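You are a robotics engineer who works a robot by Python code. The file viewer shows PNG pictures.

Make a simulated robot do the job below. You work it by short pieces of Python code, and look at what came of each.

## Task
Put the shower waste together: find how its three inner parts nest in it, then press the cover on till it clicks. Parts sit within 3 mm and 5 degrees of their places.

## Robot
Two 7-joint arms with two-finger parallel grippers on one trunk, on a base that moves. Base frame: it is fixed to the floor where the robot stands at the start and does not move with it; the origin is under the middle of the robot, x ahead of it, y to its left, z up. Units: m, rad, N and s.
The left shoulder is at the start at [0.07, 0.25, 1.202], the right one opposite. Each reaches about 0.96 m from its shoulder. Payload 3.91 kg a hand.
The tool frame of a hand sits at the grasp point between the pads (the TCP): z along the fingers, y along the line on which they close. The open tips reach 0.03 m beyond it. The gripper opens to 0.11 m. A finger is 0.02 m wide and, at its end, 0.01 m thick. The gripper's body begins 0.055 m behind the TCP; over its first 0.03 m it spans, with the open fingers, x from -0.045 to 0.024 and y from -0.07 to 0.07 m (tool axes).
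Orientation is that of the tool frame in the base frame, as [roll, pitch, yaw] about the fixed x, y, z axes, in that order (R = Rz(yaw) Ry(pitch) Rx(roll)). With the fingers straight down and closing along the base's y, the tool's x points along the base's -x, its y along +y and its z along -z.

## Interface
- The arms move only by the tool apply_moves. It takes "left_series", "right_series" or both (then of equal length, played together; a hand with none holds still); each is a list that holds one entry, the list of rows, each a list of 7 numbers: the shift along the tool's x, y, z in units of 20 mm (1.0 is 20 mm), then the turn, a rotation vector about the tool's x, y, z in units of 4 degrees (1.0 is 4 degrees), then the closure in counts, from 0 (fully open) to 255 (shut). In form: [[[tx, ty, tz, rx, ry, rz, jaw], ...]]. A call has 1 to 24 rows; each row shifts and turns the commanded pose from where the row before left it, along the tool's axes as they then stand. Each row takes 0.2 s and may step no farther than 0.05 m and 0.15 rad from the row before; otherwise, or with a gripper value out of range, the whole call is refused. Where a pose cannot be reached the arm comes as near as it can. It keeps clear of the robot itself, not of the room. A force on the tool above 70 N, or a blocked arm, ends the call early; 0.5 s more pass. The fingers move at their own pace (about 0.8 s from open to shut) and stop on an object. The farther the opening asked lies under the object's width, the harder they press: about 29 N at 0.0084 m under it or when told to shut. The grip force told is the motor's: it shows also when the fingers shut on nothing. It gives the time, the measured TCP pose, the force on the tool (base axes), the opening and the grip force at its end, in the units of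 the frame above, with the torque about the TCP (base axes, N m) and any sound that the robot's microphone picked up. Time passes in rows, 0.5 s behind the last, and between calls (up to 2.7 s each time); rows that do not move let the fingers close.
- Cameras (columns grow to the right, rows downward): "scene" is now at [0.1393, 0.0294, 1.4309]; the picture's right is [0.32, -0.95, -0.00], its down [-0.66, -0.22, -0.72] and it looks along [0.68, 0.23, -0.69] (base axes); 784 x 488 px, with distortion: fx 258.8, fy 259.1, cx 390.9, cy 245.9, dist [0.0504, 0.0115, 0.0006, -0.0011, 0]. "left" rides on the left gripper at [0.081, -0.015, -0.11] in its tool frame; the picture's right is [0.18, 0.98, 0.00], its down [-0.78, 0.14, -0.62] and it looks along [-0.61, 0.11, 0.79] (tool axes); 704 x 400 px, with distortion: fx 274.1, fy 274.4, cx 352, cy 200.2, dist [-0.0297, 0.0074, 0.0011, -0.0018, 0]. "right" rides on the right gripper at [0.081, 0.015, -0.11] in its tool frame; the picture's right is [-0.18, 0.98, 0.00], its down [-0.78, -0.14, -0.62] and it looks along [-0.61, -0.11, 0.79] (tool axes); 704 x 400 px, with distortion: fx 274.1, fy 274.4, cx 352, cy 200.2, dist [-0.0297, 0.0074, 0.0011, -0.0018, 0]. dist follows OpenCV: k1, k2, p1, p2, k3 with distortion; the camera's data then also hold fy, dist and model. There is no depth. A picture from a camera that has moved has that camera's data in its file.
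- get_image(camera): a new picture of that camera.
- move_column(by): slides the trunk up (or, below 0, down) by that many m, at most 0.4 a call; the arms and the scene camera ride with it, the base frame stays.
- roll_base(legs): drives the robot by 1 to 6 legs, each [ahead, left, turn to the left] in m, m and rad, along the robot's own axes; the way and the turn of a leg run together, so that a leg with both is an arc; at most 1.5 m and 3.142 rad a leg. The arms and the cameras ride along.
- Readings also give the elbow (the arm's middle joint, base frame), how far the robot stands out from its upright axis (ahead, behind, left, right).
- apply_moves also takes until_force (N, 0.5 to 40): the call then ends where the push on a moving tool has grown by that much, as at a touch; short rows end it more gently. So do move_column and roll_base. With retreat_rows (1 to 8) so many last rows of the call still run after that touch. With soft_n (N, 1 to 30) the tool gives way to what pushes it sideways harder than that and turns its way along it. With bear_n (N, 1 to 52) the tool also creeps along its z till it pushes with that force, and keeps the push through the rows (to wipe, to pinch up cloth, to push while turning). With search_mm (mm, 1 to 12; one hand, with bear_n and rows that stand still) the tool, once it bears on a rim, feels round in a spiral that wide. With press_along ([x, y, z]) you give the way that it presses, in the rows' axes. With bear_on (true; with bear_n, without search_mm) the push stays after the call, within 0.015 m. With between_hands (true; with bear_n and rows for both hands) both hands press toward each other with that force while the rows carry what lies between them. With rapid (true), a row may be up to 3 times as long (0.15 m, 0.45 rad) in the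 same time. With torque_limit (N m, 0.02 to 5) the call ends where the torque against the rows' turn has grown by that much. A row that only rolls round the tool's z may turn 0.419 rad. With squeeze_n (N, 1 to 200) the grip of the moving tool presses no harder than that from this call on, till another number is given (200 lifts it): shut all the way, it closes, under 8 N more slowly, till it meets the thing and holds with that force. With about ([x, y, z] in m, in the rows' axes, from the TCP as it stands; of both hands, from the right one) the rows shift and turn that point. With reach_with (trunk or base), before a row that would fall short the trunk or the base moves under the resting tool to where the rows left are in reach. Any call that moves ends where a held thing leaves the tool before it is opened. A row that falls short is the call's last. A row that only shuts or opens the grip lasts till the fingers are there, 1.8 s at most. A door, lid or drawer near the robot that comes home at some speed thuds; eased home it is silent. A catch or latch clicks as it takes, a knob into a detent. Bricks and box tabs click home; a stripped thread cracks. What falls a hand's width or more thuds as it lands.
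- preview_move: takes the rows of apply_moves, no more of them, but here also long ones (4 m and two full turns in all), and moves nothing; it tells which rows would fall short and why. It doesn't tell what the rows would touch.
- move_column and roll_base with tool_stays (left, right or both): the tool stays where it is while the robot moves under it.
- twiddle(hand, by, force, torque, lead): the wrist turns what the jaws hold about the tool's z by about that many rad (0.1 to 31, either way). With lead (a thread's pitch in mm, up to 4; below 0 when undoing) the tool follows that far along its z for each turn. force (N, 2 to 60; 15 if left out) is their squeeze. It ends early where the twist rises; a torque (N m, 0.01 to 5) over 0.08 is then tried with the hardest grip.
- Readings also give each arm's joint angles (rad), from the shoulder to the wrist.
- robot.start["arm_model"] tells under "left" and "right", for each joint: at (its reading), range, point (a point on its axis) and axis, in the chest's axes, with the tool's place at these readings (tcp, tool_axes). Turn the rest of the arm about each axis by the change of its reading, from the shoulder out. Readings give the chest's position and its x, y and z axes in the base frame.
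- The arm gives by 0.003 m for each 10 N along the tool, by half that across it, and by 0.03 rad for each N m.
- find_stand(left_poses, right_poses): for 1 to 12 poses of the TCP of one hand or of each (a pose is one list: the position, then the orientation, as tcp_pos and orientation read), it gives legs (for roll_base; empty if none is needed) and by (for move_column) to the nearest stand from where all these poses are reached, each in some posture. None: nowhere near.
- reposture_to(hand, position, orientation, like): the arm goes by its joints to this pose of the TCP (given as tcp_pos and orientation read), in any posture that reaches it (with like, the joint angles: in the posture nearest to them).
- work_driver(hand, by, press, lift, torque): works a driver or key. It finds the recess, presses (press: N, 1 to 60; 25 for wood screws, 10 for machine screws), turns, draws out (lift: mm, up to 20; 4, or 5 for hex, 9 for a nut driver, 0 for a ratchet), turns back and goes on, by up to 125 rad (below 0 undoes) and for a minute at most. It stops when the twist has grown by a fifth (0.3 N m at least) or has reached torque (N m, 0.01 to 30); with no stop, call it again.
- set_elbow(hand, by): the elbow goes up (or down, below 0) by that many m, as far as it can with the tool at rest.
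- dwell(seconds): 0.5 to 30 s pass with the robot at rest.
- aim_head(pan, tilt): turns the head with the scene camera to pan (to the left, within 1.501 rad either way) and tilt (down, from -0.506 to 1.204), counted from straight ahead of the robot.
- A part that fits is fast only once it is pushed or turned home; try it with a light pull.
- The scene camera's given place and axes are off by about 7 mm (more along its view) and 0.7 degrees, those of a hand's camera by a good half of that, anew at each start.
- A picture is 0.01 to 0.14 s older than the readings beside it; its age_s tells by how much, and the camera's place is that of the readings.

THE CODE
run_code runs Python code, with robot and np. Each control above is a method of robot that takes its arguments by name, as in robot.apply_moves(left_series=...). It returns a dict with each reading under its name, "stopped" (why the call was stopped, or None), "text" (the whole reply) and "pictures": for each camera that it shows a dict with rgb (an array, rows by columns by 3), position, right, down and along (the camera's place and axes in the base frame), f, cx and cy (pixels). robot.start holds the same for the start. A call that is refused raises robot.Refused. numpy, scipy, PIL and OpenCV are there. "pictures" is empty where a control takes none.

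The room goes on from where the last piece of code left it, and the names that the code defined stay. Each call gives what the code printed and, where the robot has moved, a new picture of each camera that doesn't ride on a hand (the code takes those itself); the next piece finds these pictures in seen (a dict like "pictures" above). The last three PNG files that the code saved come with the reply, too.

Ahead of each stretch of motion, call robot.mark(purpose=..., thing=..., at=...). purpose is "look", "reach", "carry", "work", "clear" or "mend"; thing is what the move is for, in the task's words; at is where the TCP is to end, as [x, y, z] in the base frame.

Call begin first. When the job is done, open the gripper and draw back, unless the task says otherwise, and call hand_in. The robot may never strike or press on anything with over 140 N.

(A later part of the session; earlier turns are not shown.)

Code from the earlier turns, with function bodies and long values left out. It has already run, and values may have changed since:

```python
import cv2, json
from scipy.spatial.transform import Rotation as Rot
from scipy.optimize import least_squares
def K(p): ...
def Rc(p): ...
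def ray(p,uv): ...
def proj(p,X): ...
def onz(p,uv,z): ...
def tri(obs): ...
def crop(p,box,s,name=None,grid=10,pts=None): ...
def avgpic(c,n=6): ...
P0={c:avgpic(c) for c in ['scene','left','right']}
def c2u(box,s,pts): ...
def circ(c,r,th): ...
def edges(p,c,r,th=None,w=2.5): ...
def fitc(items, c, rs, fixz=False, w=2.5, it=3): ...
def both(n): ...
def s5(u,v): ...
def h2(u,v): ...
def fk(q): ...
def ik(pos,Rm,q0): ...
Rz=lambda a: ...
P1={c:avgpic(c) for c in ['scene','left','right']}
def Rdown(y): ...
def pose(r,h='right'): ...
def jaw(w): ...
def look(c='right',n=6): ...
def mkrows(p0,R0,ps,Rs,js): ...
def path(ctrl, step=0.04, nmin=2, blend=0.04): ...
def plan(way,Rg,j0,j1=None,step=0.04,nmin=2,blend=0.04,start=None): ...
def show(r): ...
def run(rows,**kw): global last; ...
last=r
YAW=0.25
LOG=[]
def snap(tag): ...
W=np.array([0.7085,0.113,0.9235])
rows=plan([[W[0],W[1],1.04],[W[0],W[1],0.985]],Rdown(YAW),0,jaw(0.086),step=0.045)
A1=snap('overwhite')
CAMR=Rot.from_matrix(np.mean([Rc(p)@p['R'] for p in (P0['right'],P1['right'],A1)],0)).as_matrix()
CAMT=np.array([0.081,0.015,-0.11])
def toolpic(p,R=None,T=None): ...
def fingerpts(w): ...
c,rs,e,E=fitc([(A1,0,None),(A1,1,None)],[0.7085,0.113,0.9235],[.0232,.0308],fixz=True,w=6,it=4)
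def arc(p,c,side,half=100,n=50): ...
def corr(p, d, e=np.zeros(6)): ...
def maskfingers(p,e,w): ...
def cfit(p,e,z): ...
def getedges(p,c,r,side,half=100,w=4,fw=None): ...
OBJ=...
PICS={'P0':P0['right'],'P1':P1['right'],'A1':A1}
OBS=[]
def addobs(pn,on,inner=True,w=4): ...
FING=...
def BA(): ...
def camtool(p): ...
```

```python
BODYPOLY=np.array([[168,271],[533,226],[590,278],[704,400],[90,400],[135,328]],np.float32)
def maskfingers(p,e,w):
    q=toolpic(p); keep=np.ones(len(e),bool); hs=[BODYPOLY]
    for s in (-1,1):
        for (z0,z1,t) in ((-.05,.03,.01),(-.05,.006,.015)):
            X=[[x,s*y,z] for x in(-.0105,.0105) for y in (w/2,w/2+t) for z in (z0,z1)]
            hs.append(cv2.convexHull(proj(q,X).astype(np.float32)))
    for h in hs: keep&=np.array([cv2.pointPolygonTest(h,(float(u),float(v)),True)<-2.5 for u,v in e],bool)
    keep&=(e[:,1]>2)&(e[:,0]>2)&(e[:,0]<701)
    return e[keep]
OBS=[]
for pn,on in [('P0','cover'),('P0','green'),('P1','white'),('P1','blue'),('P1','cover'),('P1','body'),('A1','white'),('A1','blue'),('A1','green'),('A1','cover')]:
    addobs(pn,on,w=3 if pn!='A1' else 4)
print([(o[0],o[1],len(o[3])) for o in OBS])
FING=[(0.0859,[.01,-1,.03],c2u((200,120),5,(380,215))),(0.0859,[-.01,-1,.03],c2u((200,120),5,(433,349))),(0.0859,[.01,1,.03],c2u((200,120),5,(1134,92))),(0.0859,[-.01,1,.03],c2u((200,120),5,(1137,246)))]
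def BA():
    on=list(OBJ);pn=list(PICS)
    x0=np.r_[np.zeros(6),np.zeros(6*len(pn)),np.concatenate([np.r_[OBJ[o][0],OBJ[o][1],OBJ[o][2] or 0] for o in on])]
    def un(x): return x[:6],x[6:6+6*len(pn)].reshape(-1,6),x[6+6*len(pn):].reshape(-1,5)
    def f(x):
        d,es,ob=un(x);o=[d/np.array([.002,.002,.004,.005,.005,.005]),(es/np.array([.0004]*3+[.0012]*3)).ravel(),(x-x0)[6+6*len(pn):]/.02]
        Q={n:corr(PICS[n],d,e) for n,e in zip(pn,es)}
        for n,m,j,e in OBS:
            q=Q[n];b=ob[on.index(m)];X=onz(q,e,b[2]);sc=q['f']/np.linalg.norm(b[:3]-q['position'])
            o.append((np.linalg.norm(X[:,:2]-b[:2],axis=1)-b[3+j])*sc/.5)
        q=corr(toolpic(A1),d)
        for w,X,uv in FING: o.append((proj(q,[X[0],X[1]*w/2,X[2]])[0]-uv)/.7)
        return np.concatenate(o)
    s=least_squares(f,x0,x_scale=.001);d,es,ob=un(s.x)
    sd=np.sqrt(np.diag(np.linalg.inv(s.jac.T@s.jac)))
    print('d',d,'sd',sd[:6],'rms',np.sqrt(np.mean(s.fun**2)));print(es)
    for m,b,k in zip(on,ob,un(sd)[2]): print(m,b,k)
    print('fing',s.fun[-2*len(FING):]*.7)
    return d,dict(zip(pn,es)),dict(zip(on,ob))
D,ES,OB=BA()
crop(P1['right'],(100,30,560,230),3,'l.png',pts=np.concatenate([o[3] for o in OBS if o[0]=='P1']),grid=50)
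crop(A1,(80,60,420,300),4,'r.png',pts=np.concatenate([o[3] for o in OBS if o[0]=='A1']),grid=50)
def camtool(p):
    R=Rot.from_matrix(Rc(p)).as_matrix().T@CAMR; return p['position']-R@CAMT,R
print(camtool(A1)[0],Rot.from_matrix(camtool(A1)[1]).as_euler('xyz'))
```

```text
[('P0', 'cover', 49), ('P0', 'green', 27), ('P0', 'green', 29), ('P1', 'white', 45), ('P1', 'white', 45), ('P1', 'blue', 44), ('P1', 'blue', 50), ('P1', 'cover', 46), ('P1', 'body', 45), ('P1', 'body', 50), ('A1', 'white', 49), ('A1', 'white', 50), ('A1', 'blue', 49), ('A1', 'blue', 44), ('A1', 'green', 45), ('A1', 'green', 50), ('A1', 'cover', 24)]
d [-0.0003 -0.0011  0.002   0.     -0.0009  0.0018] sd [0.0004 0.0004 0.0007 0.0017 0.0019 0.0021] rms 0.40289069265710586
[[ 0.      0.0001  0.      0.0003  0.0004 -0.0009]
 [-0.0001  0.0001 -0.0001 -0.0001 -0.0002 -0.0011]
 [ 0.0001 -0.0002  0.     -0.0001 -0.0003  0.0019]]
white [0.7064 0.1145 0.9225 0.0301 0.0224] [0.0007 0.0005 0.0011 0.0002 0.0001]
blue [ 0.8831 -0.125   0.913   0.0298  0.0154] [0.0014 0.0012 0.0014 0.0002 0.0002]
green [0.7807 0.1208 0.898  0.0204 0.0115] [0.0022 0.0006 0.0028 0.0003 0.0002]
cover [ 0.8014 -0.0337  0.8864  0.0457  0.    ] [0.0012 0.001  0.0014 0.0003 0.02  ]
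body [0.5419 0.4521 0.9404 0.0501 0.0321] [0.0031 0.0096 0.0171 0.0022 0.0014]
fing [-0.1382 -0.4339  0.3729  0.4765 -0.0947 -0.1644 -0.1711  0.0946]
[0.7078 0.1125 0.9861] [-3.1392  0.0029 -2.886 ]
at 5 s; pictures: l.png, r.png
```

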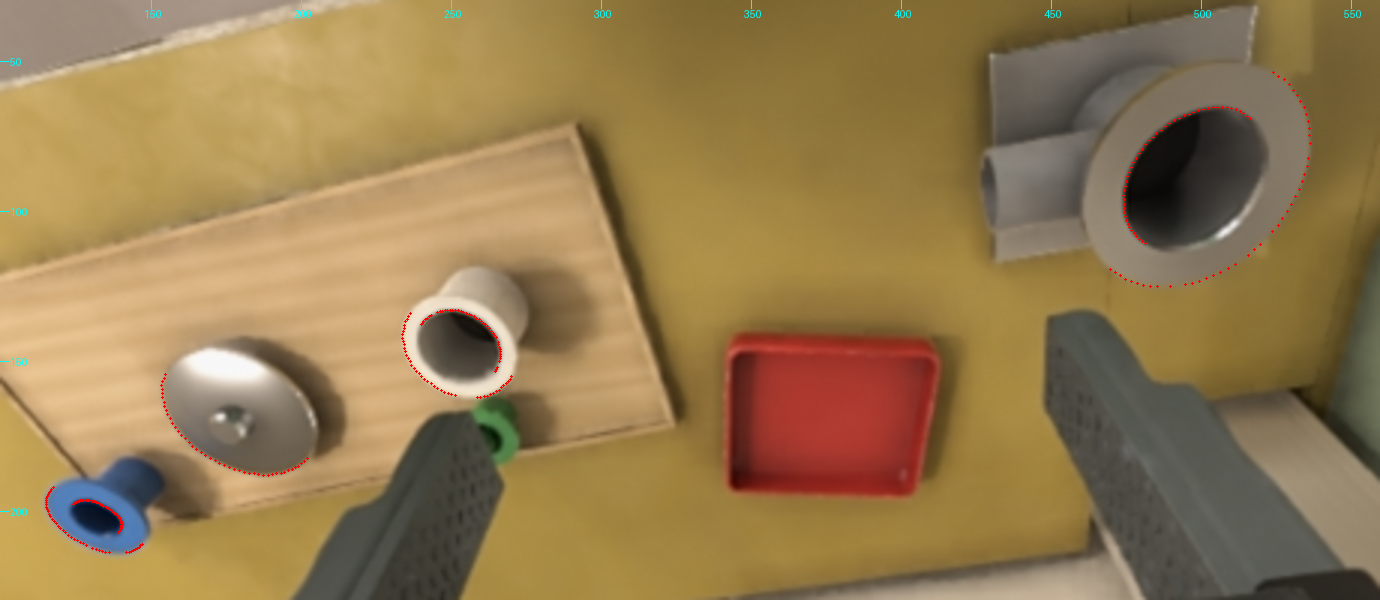

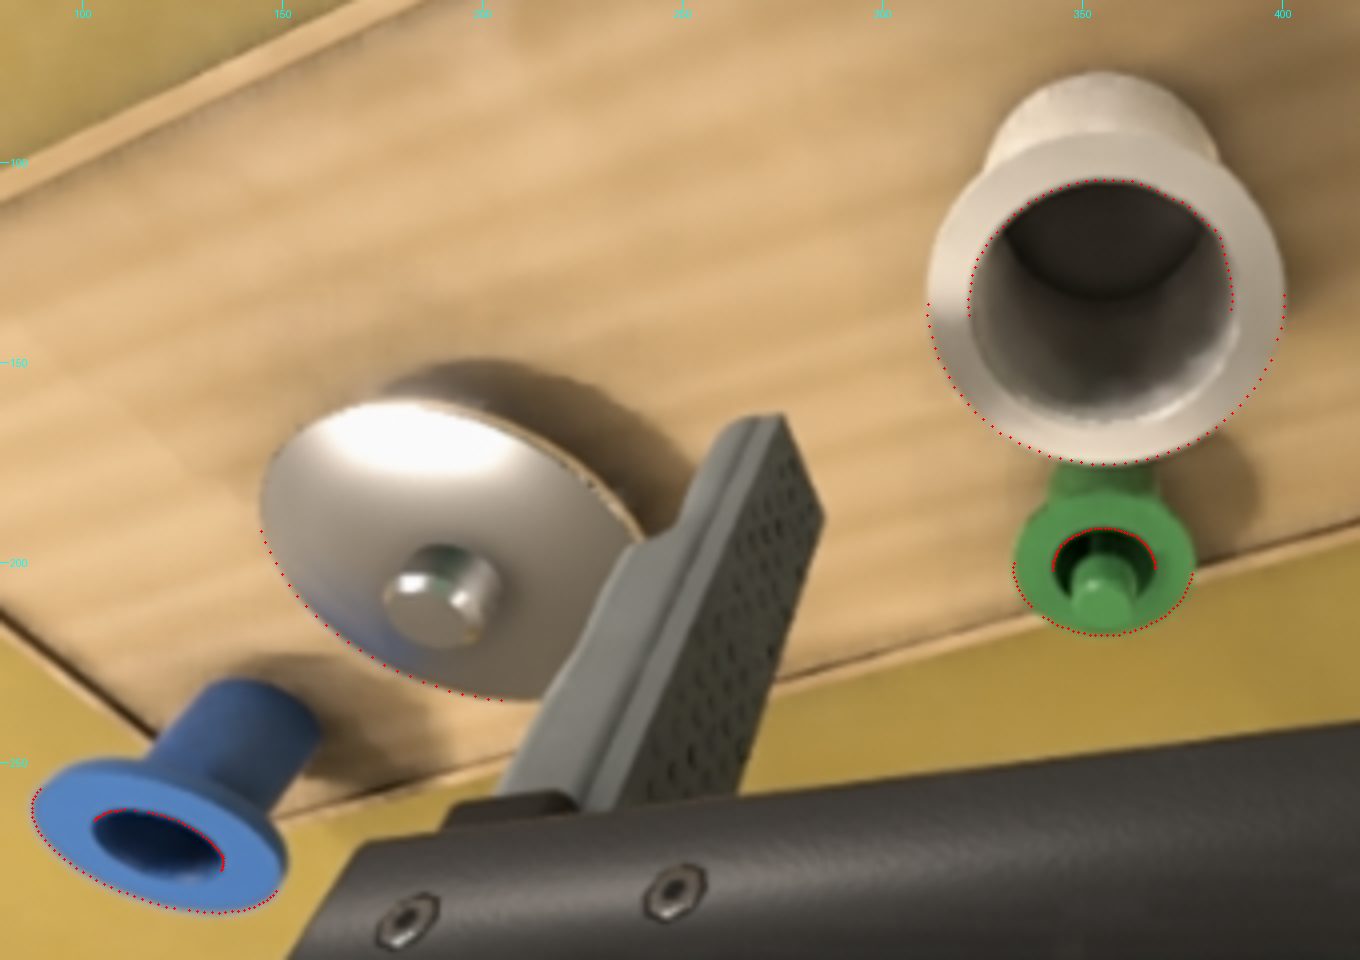

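```python
def cur(p):
    a,Ra=camtool(p); return (a+p['tcp'])/2,Rot.from_matrix([Ra,p['R']]).mean().as_matrix()
g=np.array([0.7064,0.1145,0.9455])
robot.mark(purpose='reach',thing='white cup (first inner part)',at=g.tolist())
rows=plan([[g[0],g[1],0.965],g],Rdown(YAW),jaw(0.086),jaw(0.076),step=0.016,start=cur(A1))
rows+=[[0,0,0,0,0,0,255]]
run(rows,squeeze_n=14)
A2=snap('gripwhite')
crop(A2,(230,70,480,260),5,'r.png')
```

```text
clock: 9.5
right_tcp_pos: [0.7044, 0.1153, 0.9456]
right_orientation: [-3.139, -0.004, -2.897]
right_wrist_force: [0.2, -0.7, 0.2]
right_moment: [-0.03, 0.02, -0.01]
right_gripper_width: 0.0
right_finger_force: 19.3
right_joint angles: [1.59, 0.784, -1.759, 1.761, -1.592, 1.396, -2.03]
right joints allow a turn about the tool's z of: [5.061, -0.873]
robot x, y, heading: [0.076, 0.1109, 0.378]
chest position: [0.0775, 0.1095, 1.2007]
at 10 s; pictures: scene, r.png
```

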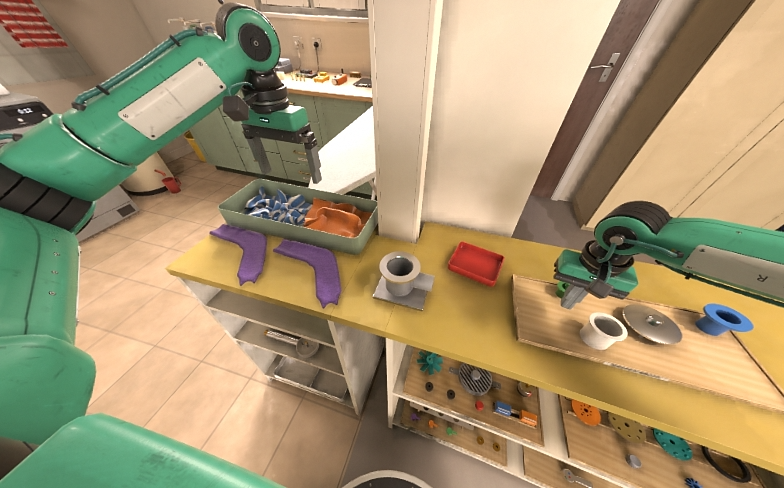

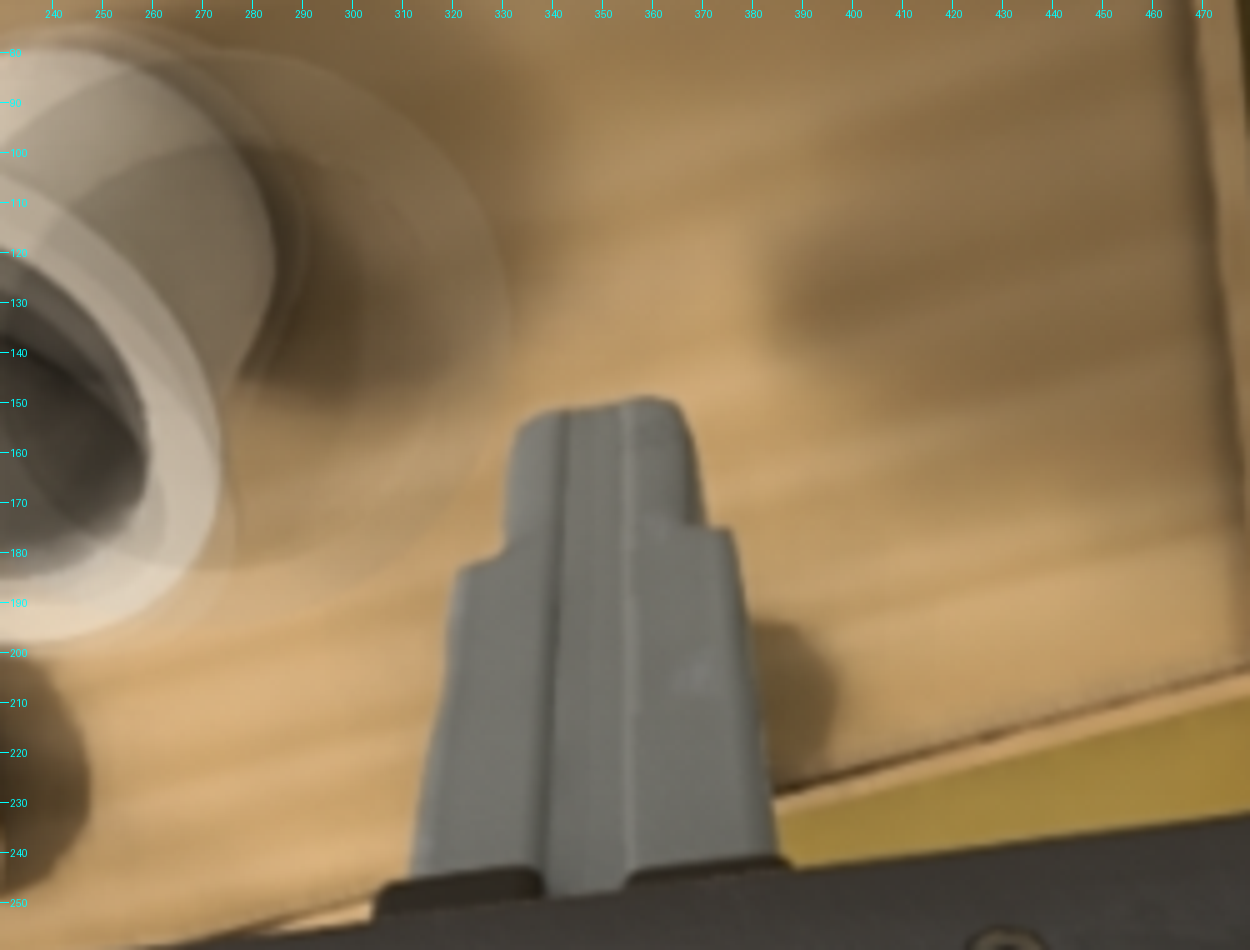

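```python
print(last['text'])
A2=snap('missed')
S2=look('scene')
crop(A2,(0,0,704,400),2,'r.png',grid=50)
crop(A2,(110,60,310,220),7,'l.png')
crop(S2,(545,270,695,365),10,'s.png')
print(camtool(A2)[0],Rot.from_matrix(camtool(A2)[1]).as_euler('xyz'))
```

```text
clock: 9.5
left_tcp_pos: [0.4522, 0.6784, 1.1693]
left_orientation: [-3.14, 0.0, -2.765]
left_wrist_force: [-0.6, 0.0, -0.6]
left_moment: [0.02, -0.01, -0.01]
left_gripper_width: 0.11
left_finger_force: 0.0
left_joint angles: [1.538, 1.044, -1.094, 1.721, 1.623, -2.014, 0.684]
left_elbow: [0.1247, 0.7564, 1.204]
right_tcp_pos: [0.7044, 0.1153, 0.9456]
right_orientation: [-3.139, -0.004, -2.897]
right_wrist_force: [0.2, -0.7, 0.2]
right_moment: [-0.03, 0.02, -0.01]
right_gripper_width: 0.0
right_finger_force: 19.3
right_joint angles: [1.59, 0.784, -1.759, 1.761, -1.592, 1.396, -2.03]
right_elbow: [0.6079, -0.2365, 1.2042]
right joints allow a turn about the tool's z of: [5.061, -0.873]
trunk travel left (down, up): [-0.637, 0.303]
robot x, y, heading: [0.076, 0.1109, 0.378]
stands out: [0.646, 0.29, 0.669, 0.596]
chest position: [0.0775, 0.1095, 1.2007]
chest axes: [[0.9297, 0.3684, -0.0039], [-0.3684, 0.9297, -0.0005], [0.0034, 0.0019, 1.0]]
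head pan, tilt: [0.321, 0.763]
[0.7066 0.1136 0.945 ] [ 3.141  -0.0046 -2.8954]
at 10 s; pictures: r.png, l.png, s.png
```

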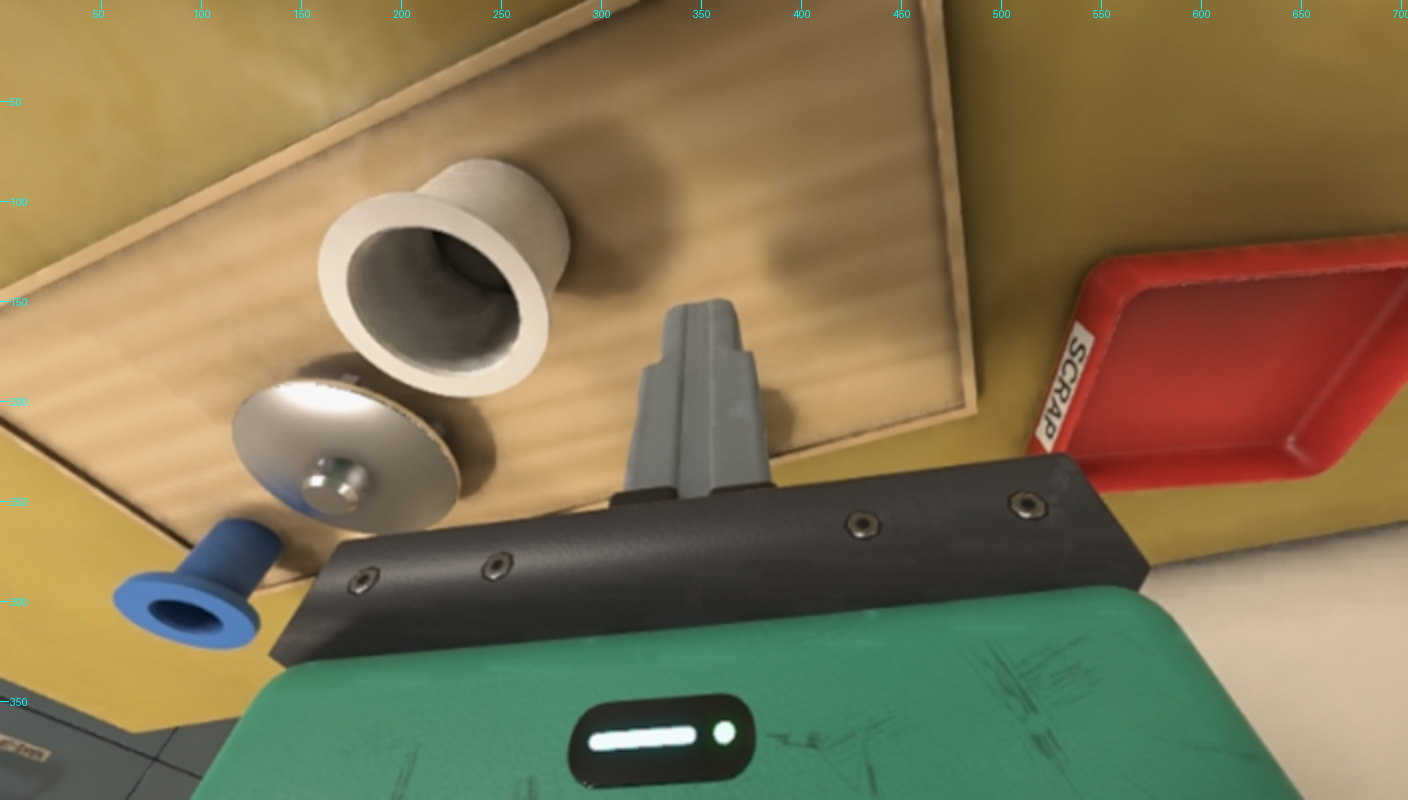

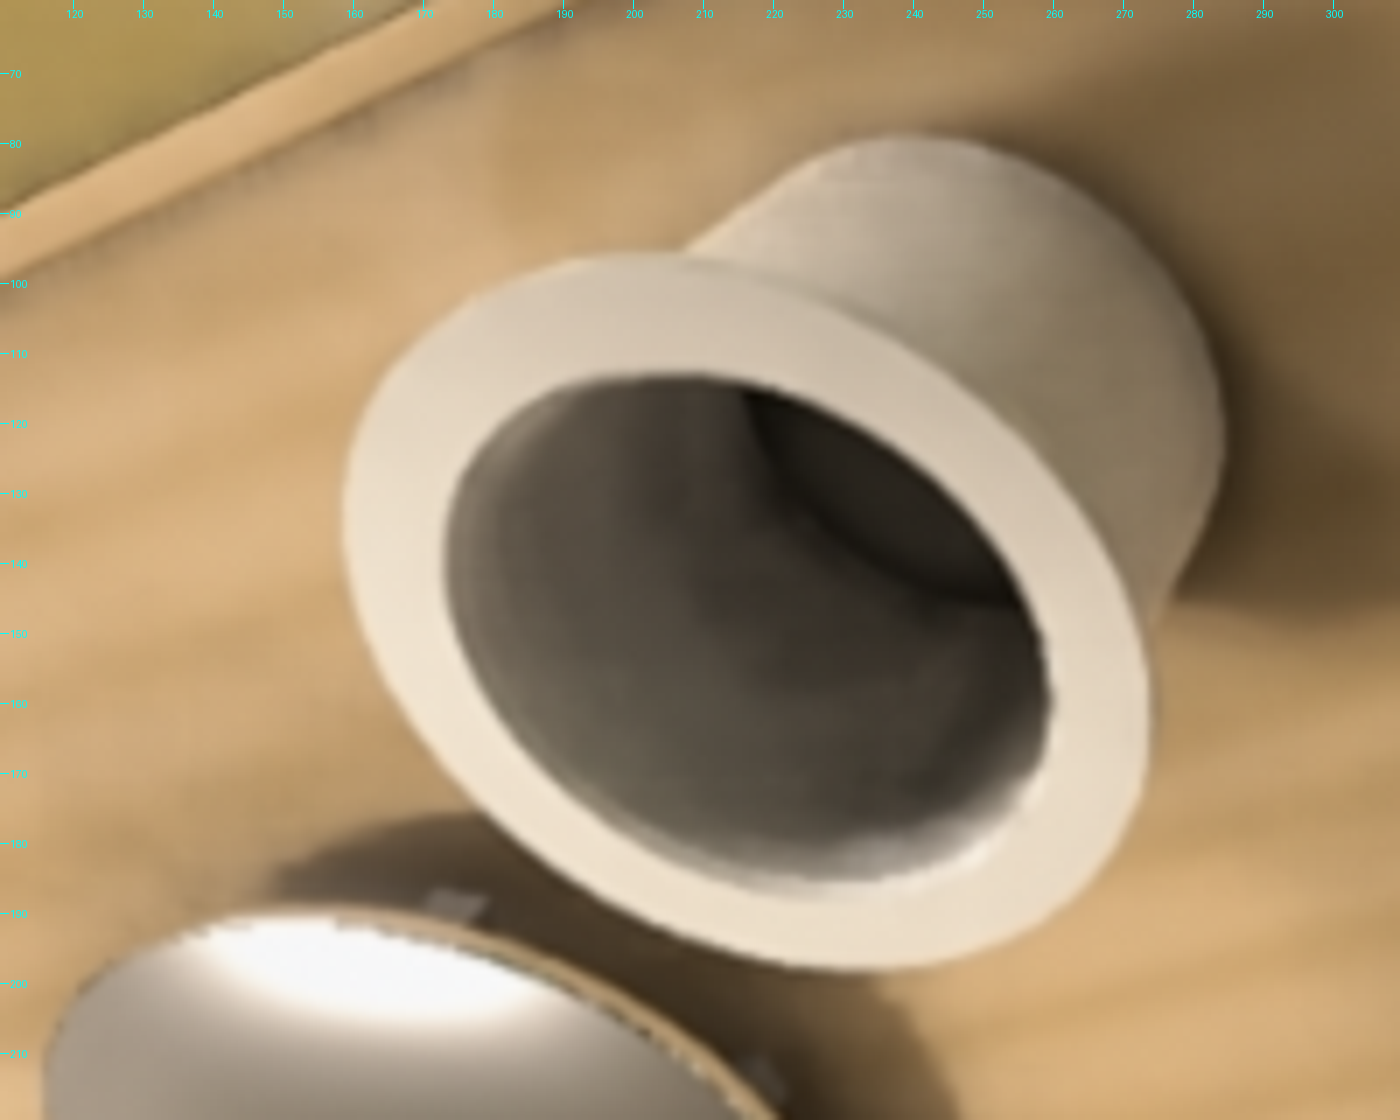

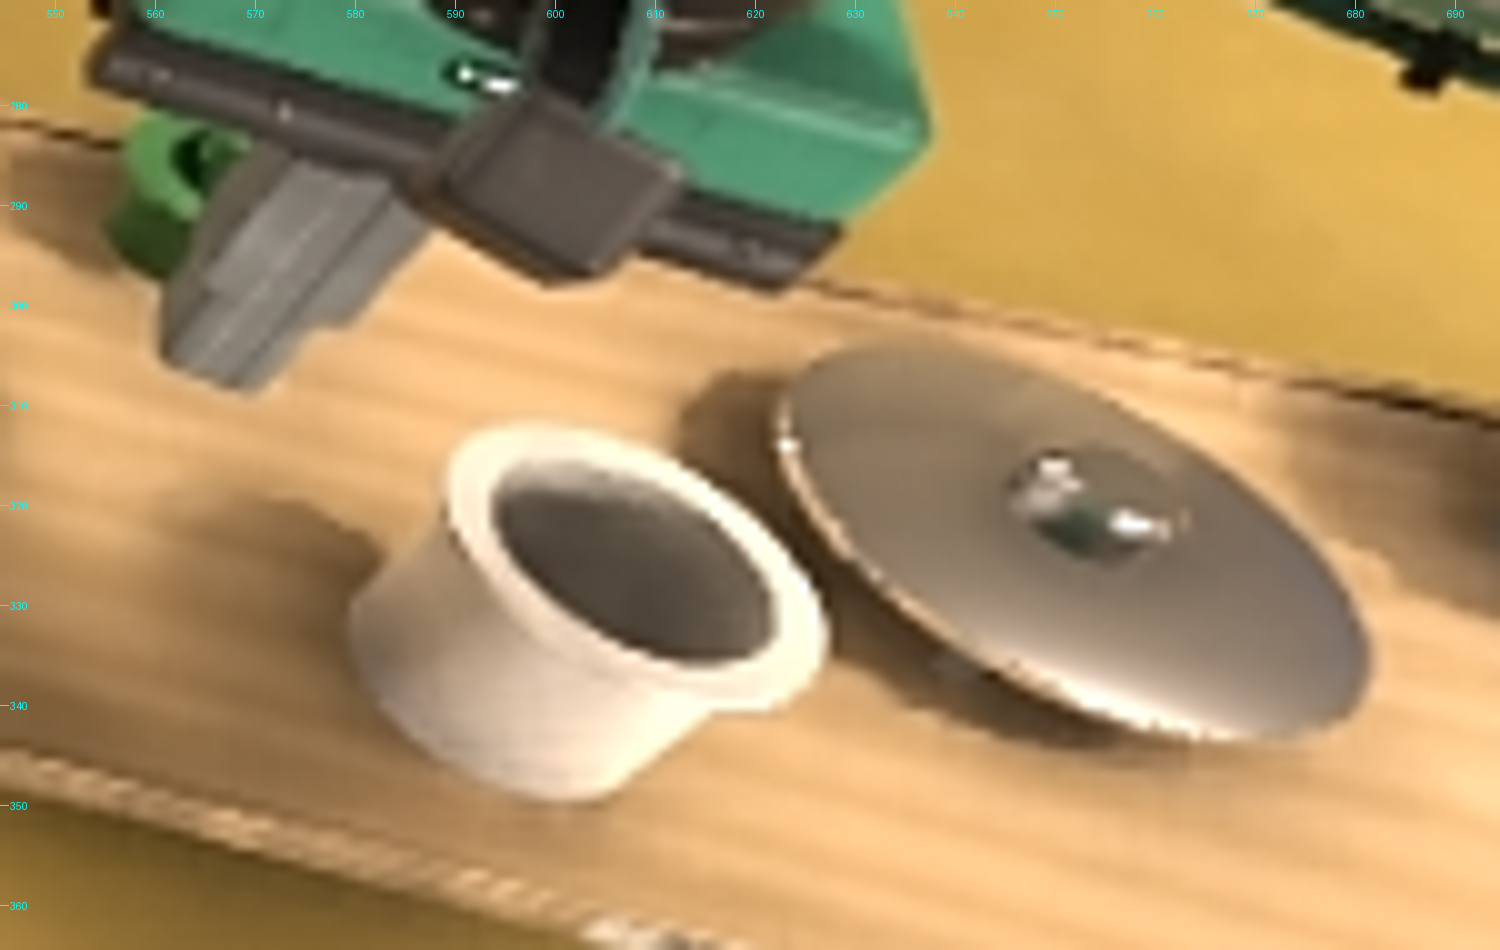

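```python
q=corr(A2,D)
man=c2u((110,60),7,[(345,520),(400,700),(520,855),(680,940),(860,970),(1040,918),(1140,790)])
x,_=cfit(q,man,0.9225);print(x)
e=getedges(q,[x[0],x[1],0.9225],x[2],'far',95,3,0.001)
e2=getedges(q,[x[0],x[1],0.9225],.0224,'near',90,3,0.001)
e3=getedges(q,[x[0],x[1],0.9195],.030,'near',90,2,0.001)
for z in (0.918,0.920,0.9225,0.925): print(z,cfit(q,e,z)[0],cfit(q,e2,z)[0],cfit(q,e3,z)[0])
bot=c2u((110,60),7,[(840,148),(910,132),(1000,150),(1090,198),(1170,275),(1215,360),(1225,450)])
for z in (0.858,0.862,0.866,0.87): print('bottom',z,cfit(q,bot,z)[0])
pts=[e,e2,e3]
for o in ('cover','blue'):
    ee=getedges(q,OB[o][:3],OB[o][3],'far',95,3,0.001); print(o,cfit(q,ee,OB[o][2])[0],OB[o]); pts.append(proj(q,circ(OB[o][:3],OB[o][3],np.linspace(0,6.28,60))))
crop(A2,(40,60,400,340),4,'r.png',pts=np.concatenate(pts),grid=50)
print('tip by scene',proj(S2,camtool(A2)[0]+np.array([[.01,.01,.03],[.01,-.01,.03]])@camtool(A2)[1].T))
```

```text
[0.7002 0.041  0.0295]
0.918 [0.7023 0.039  0.0308] [0.7019 0.0387 0.023 ] [0.7009 0.04   0.0304]
0.92 [0.7011 0.04   0.0303] [0.7008 0.0398 0.0226] [0.6998 0.041  0.0299]
0.9225 [0.6997 0.0413 0.0297] [0.6994 0.041  0.0222] [0.6984 0.0423 0.0294]
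0.925 [0.6983 0.0426 0.0292] [0.6979 0.0423 0.0218] [0.697  0.0436 0.0288]
bottom 0.858 [0.7042 0.0375 0.0264]
bottom 0.862 [0.7026 0.0389 0.0259]
bottom 0.866 [0.701  0.0404 0.0253]
bottom 0.87 [0.6993 0.0418 0.0248]
cover [ 0.8001 -0.0326  0.0452] [ 0.8014 -0.0337  0.8864  0.0457  0.    ]
blue [ 0.88   -0.122   0.0296] [ 0.8831 -0.125   0.913   0.0298  0.0154]
tip by scene [[553.7896 304.3773]
 [563.9813 307.8676]]
at 10 s; pictures: r.png
```

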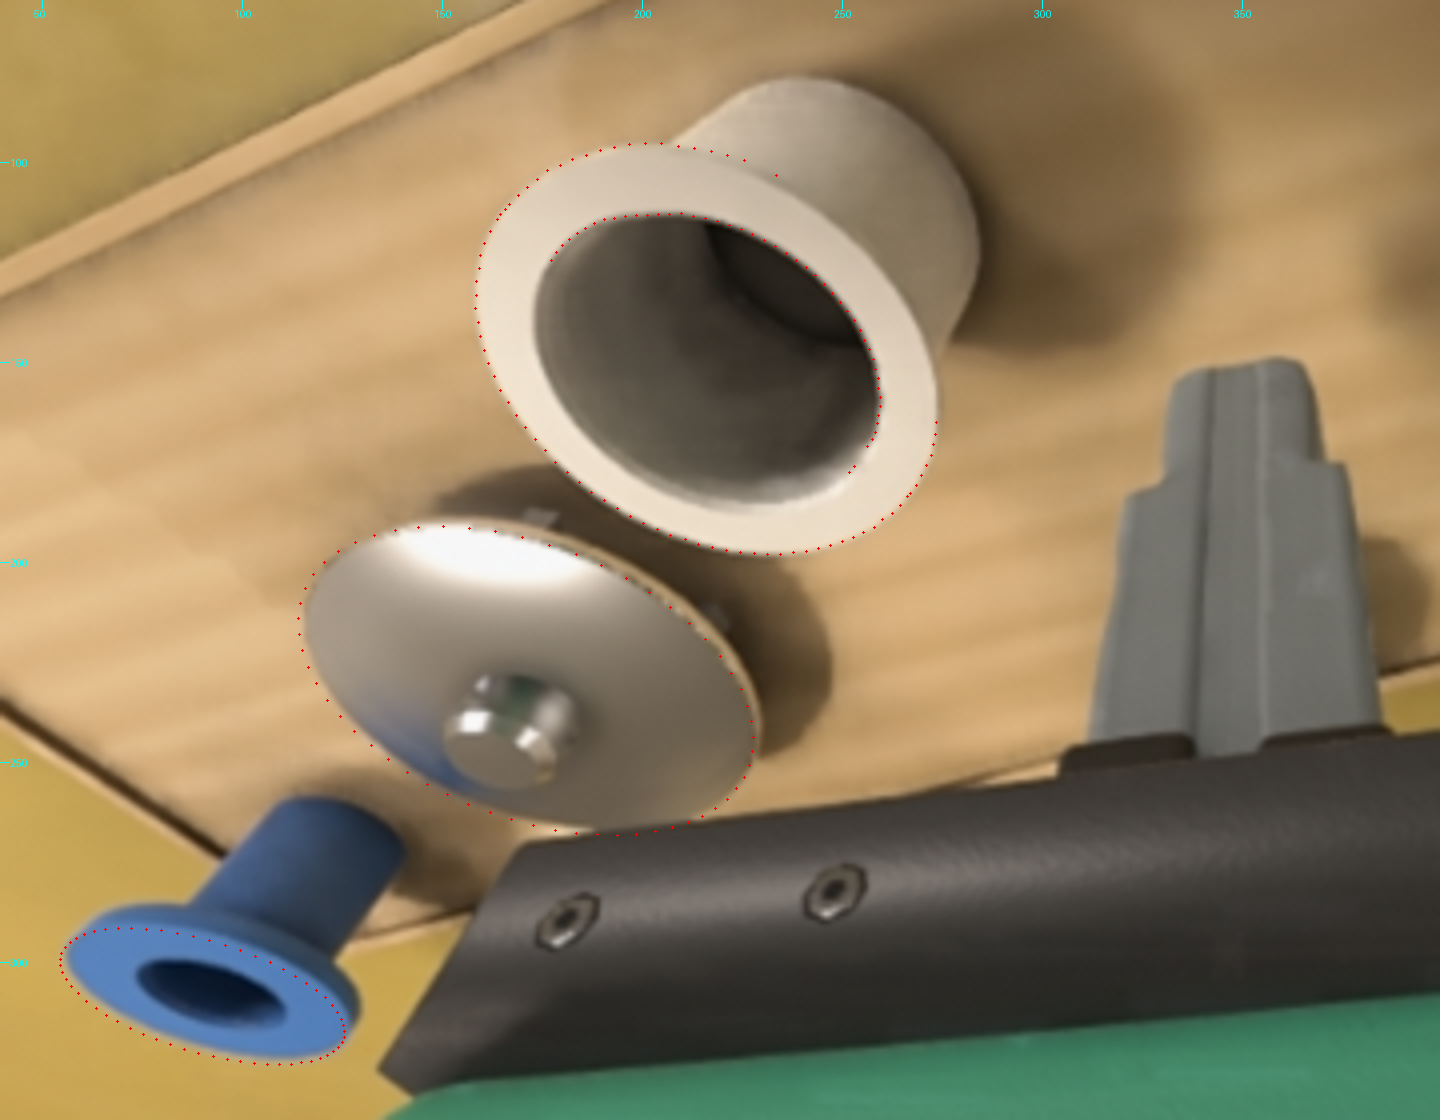

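```python
def cur(p):
    a,Ra=camtool(p); return .7*a+.3*p['tcp'],Rot.from_matrix([Ra,p['R']]).mean().as_matrix()
g=np.array([0.7005,0.0405,0.938])
robot.mark(purpose='mend',thing='white cup (first inner part)',at=g.tolist())
rows=plan([[0.706,0.110,0.978],[g[0],g[1],0.978],g],Rdown(YAW),255,255,step=0.022,blend=0.02,start=cur(A2))
n=len(rows);print(n)
js=np.interp(np.arange(n),[0,1,4],[230,190,jaw(0.084)])
for r_,j in zip(rows,js): r_[6]=float(round(j))
run(rows)
A3=snap('atwhite')
crop(A3,(230,70,480,260),5,'r.png')
q=corr(A3,D)
e=getedges(q,[g[0],g[1],0.921],.030,'far',95,5,A3['w'])
e2=getedges(q,[g[0],g[1],0.921],.0224,'near',90,5,A3['w'])
for z in (0.918,0.920,0.9225): print(z,cfit(q,e,z)[0],cfit(q,e2,z)[0])
print(camtool(A3)[0],Rot.from_matrix(camtool(A3)[1]).as_euler('xyz'))
crop(look('scene'),(555,270,695,365),10,'s.png')
```

```text
9
clock: 12.0
right_tcp_pos: [0.7, 0.0415, 0.9381]
right_orientation: [3.141, 0.003, -2.889]
right_wrist_force: [-0.8, -0.6, -0.8]
right_moment: [-0.02, 0.01, 0.0]
right_gripper_width: 0.0842
right_finger_force: 0.1
right_joint angles: [1.593, 0.963, -1.784, 1.868, -1.62, 1.377, -2.11]
right joints allow a turn about the tool's z of: [5.061, -0.873]
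robot x, y, heading: [0.076, 0.1109, 0.378]
chest position: [0.0771, 0.109, 1.1991]
0.918 [0.7032 0.0401 0.0308] [0.7031 0.0397 0.0229]
0.92 [0.7019 0.04   0.0303] [0.7018 0.0396 0.0226]
0.9225 [0.7003 0.0399 0.0297] [0.7001 0.0394 0.0221]
[0.7016 0.0395 0.9371] [ 3.1407  0.0013 -2.8855]
at 12 s; pictures: scene, r.png, s.png
```

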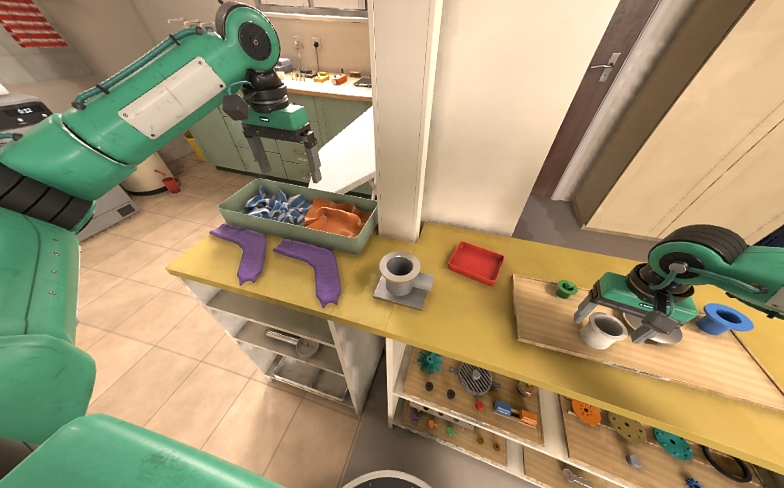

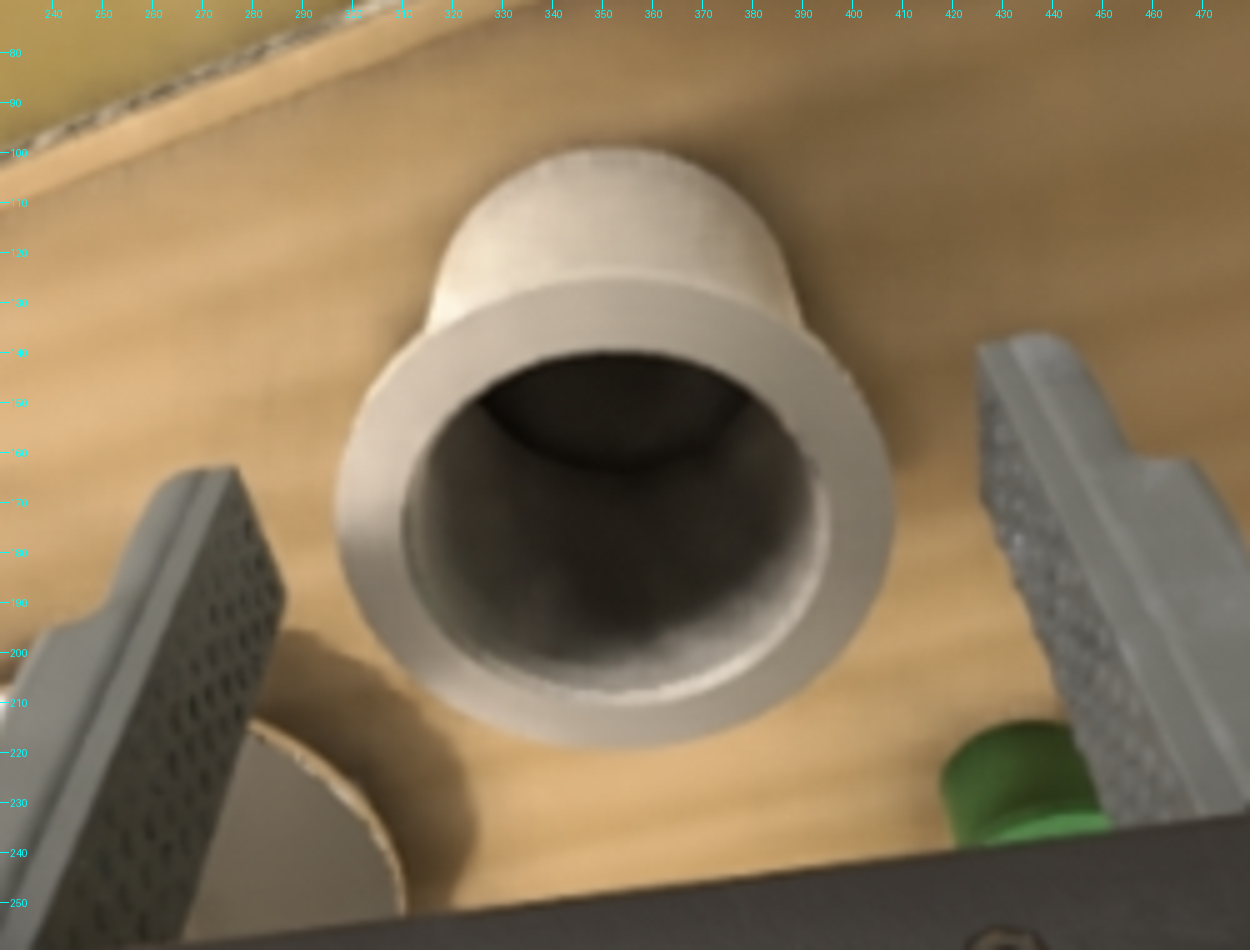

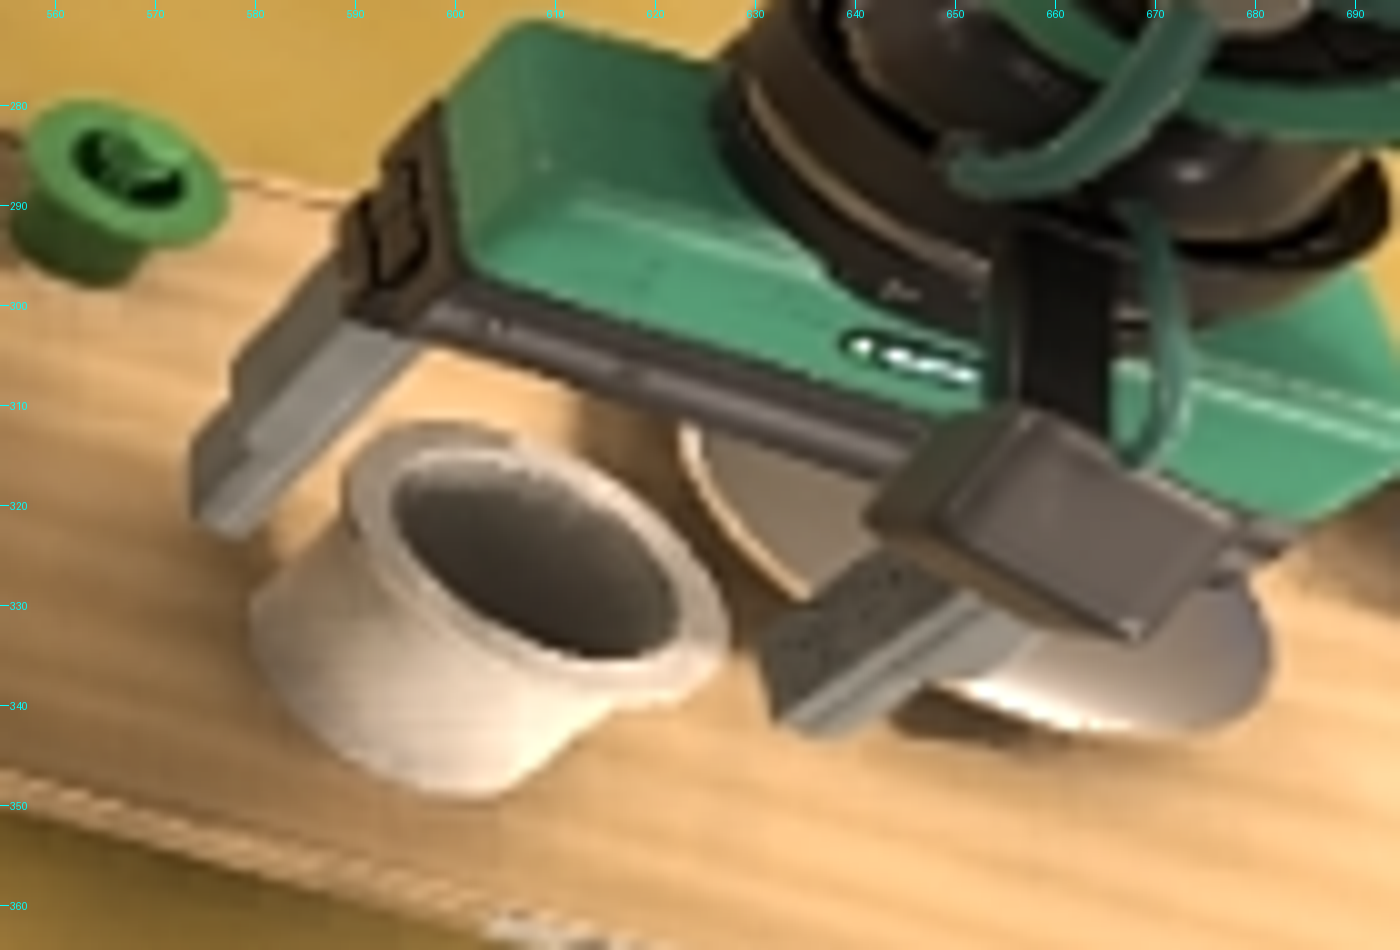

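```python
robot.mark(purpose='reach',thing='white cup (first inner part)',at=g.tolist())
rows=[[0,0,0,0,0,0,jaw(w)] for w in (0.072,0.064,0.060,0.055,0.055)]
run(rows,squeeze_n=8)
A4=snap('gripwhite')
crop(A4,(230,70,480,260),5,'r.png')
```

```text
clock: 14.7
right_tcp_pos: [0.7007, 0.0407, 0.9364]
right_orientation: [3.139, -0.001, -2.886]
right_wrist_force: [-1.1, 0.2, -0.1]
right_mean force: [-0.08, -0.05, 0.01]
right_moment: [0.01, 0.01, -0.01]
right_gripper_width: 0.0593
right_finger_force: 6.3
right_joint angles: [1.592, 0.962, -1.782, 1.864, -1.616, 1.379, -2.115]
right joints allow a turn about the tool's z of: [5.061, -0.873]
robot x, y, heading: [0.076, 0.1109, 0.378]
chest position: [0.0772, 0.1091, 1.1991]
at 15 s; pictures: scene, r.png
```

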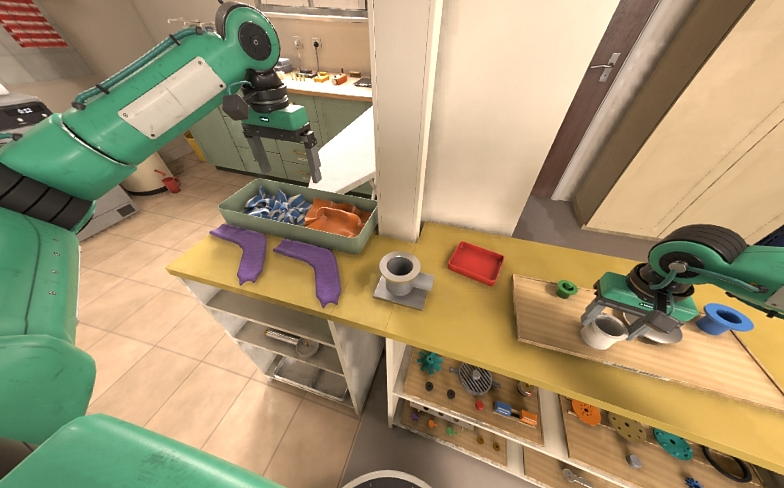

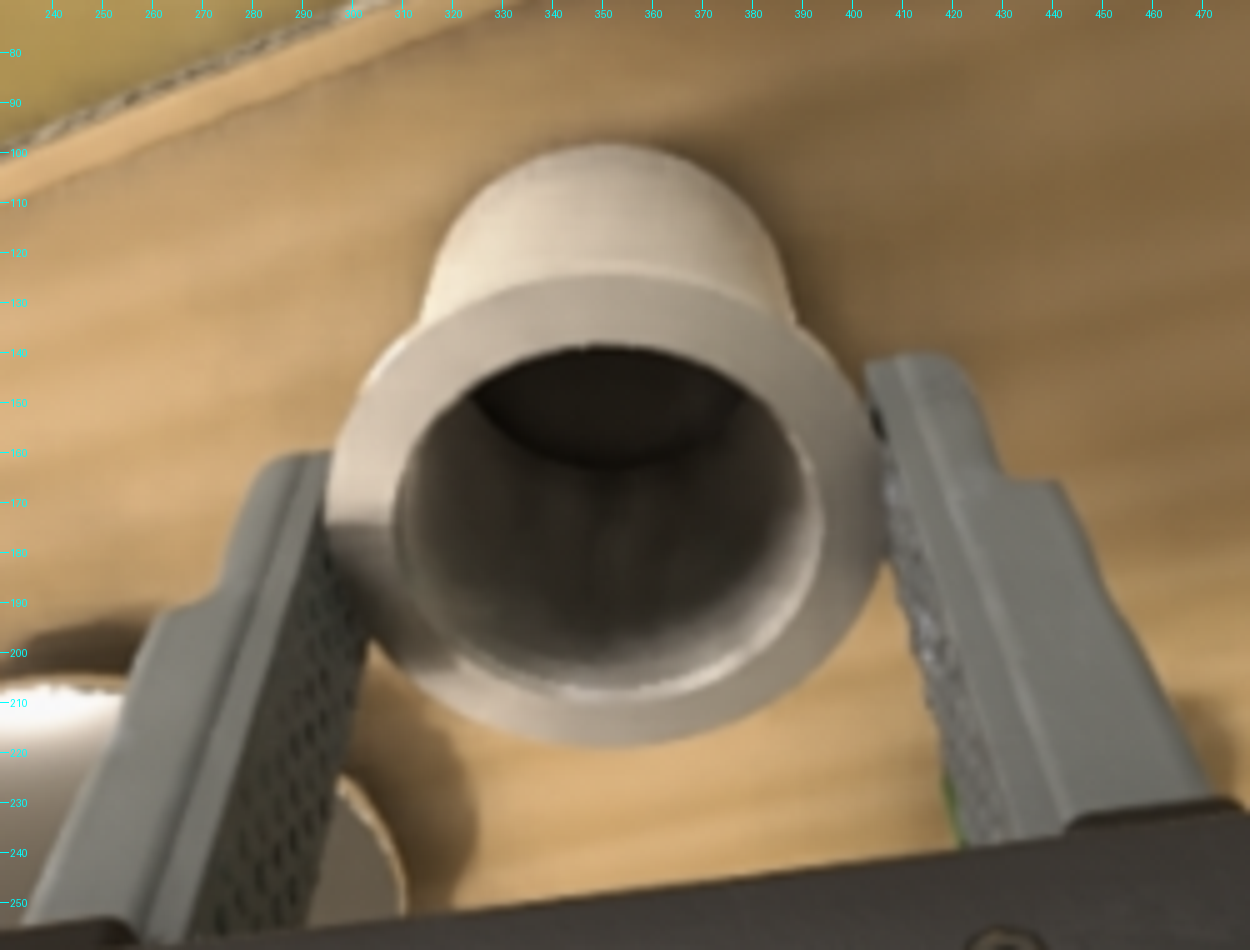

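```python
B=np.array([0.540,0.4535,0.941]); YB=0.38
JW=jaw(0.055)
robot.mark(purpose='carry',thing='white cup (first inner part)',at=[B[0],B[1],0.973])
p0=cur(A4)[0]
rows=plan([[p0[0],p0[1],1.045],[B[0],B[1],1.045]],Rdown(YB),JW,step=0.048,blend=0.08,start=cur(A4))
print(len(rows))
run(rows)
A5=snap('whiteover')
crop(A5,(230,20,480,260),5,'r.png')
L5=look('left');crop(L5,(0,0,260,130),5,'l.png')
print(camtool(A5)[0],Rot.from_matrix(camtool(A5)[1]).as_euler('xyz'))
```

```text
17
clock: 18.6
right_tcp_pos: [0.54, 0.4544, 1.0459]
right_orientation: [-3.14, 0.004, -2.763]
right_wrist_force: [-1.0, 0.2, -0.2]
right_moment: [-0.03, 0.0, 0.0]
right_gripper_width: 0.0593
right_finger_force: 6.3
right_joint angles: [1.7, -0.049, -1.642, 1.332, -1.436, 1.527, -1.768]
right joints allow a turn about the tool's z of: [4.887, -1.222]
robot x, y, heading: [0.076, 0.1109, 0.378]
chest position: [0.0781, 0.1126, 1.2012]
[0.542  0.4552 1.0459] [-3.1365  0.004  -2.763 ]
at 19 s; pictures: scene, r.png, l.png
```

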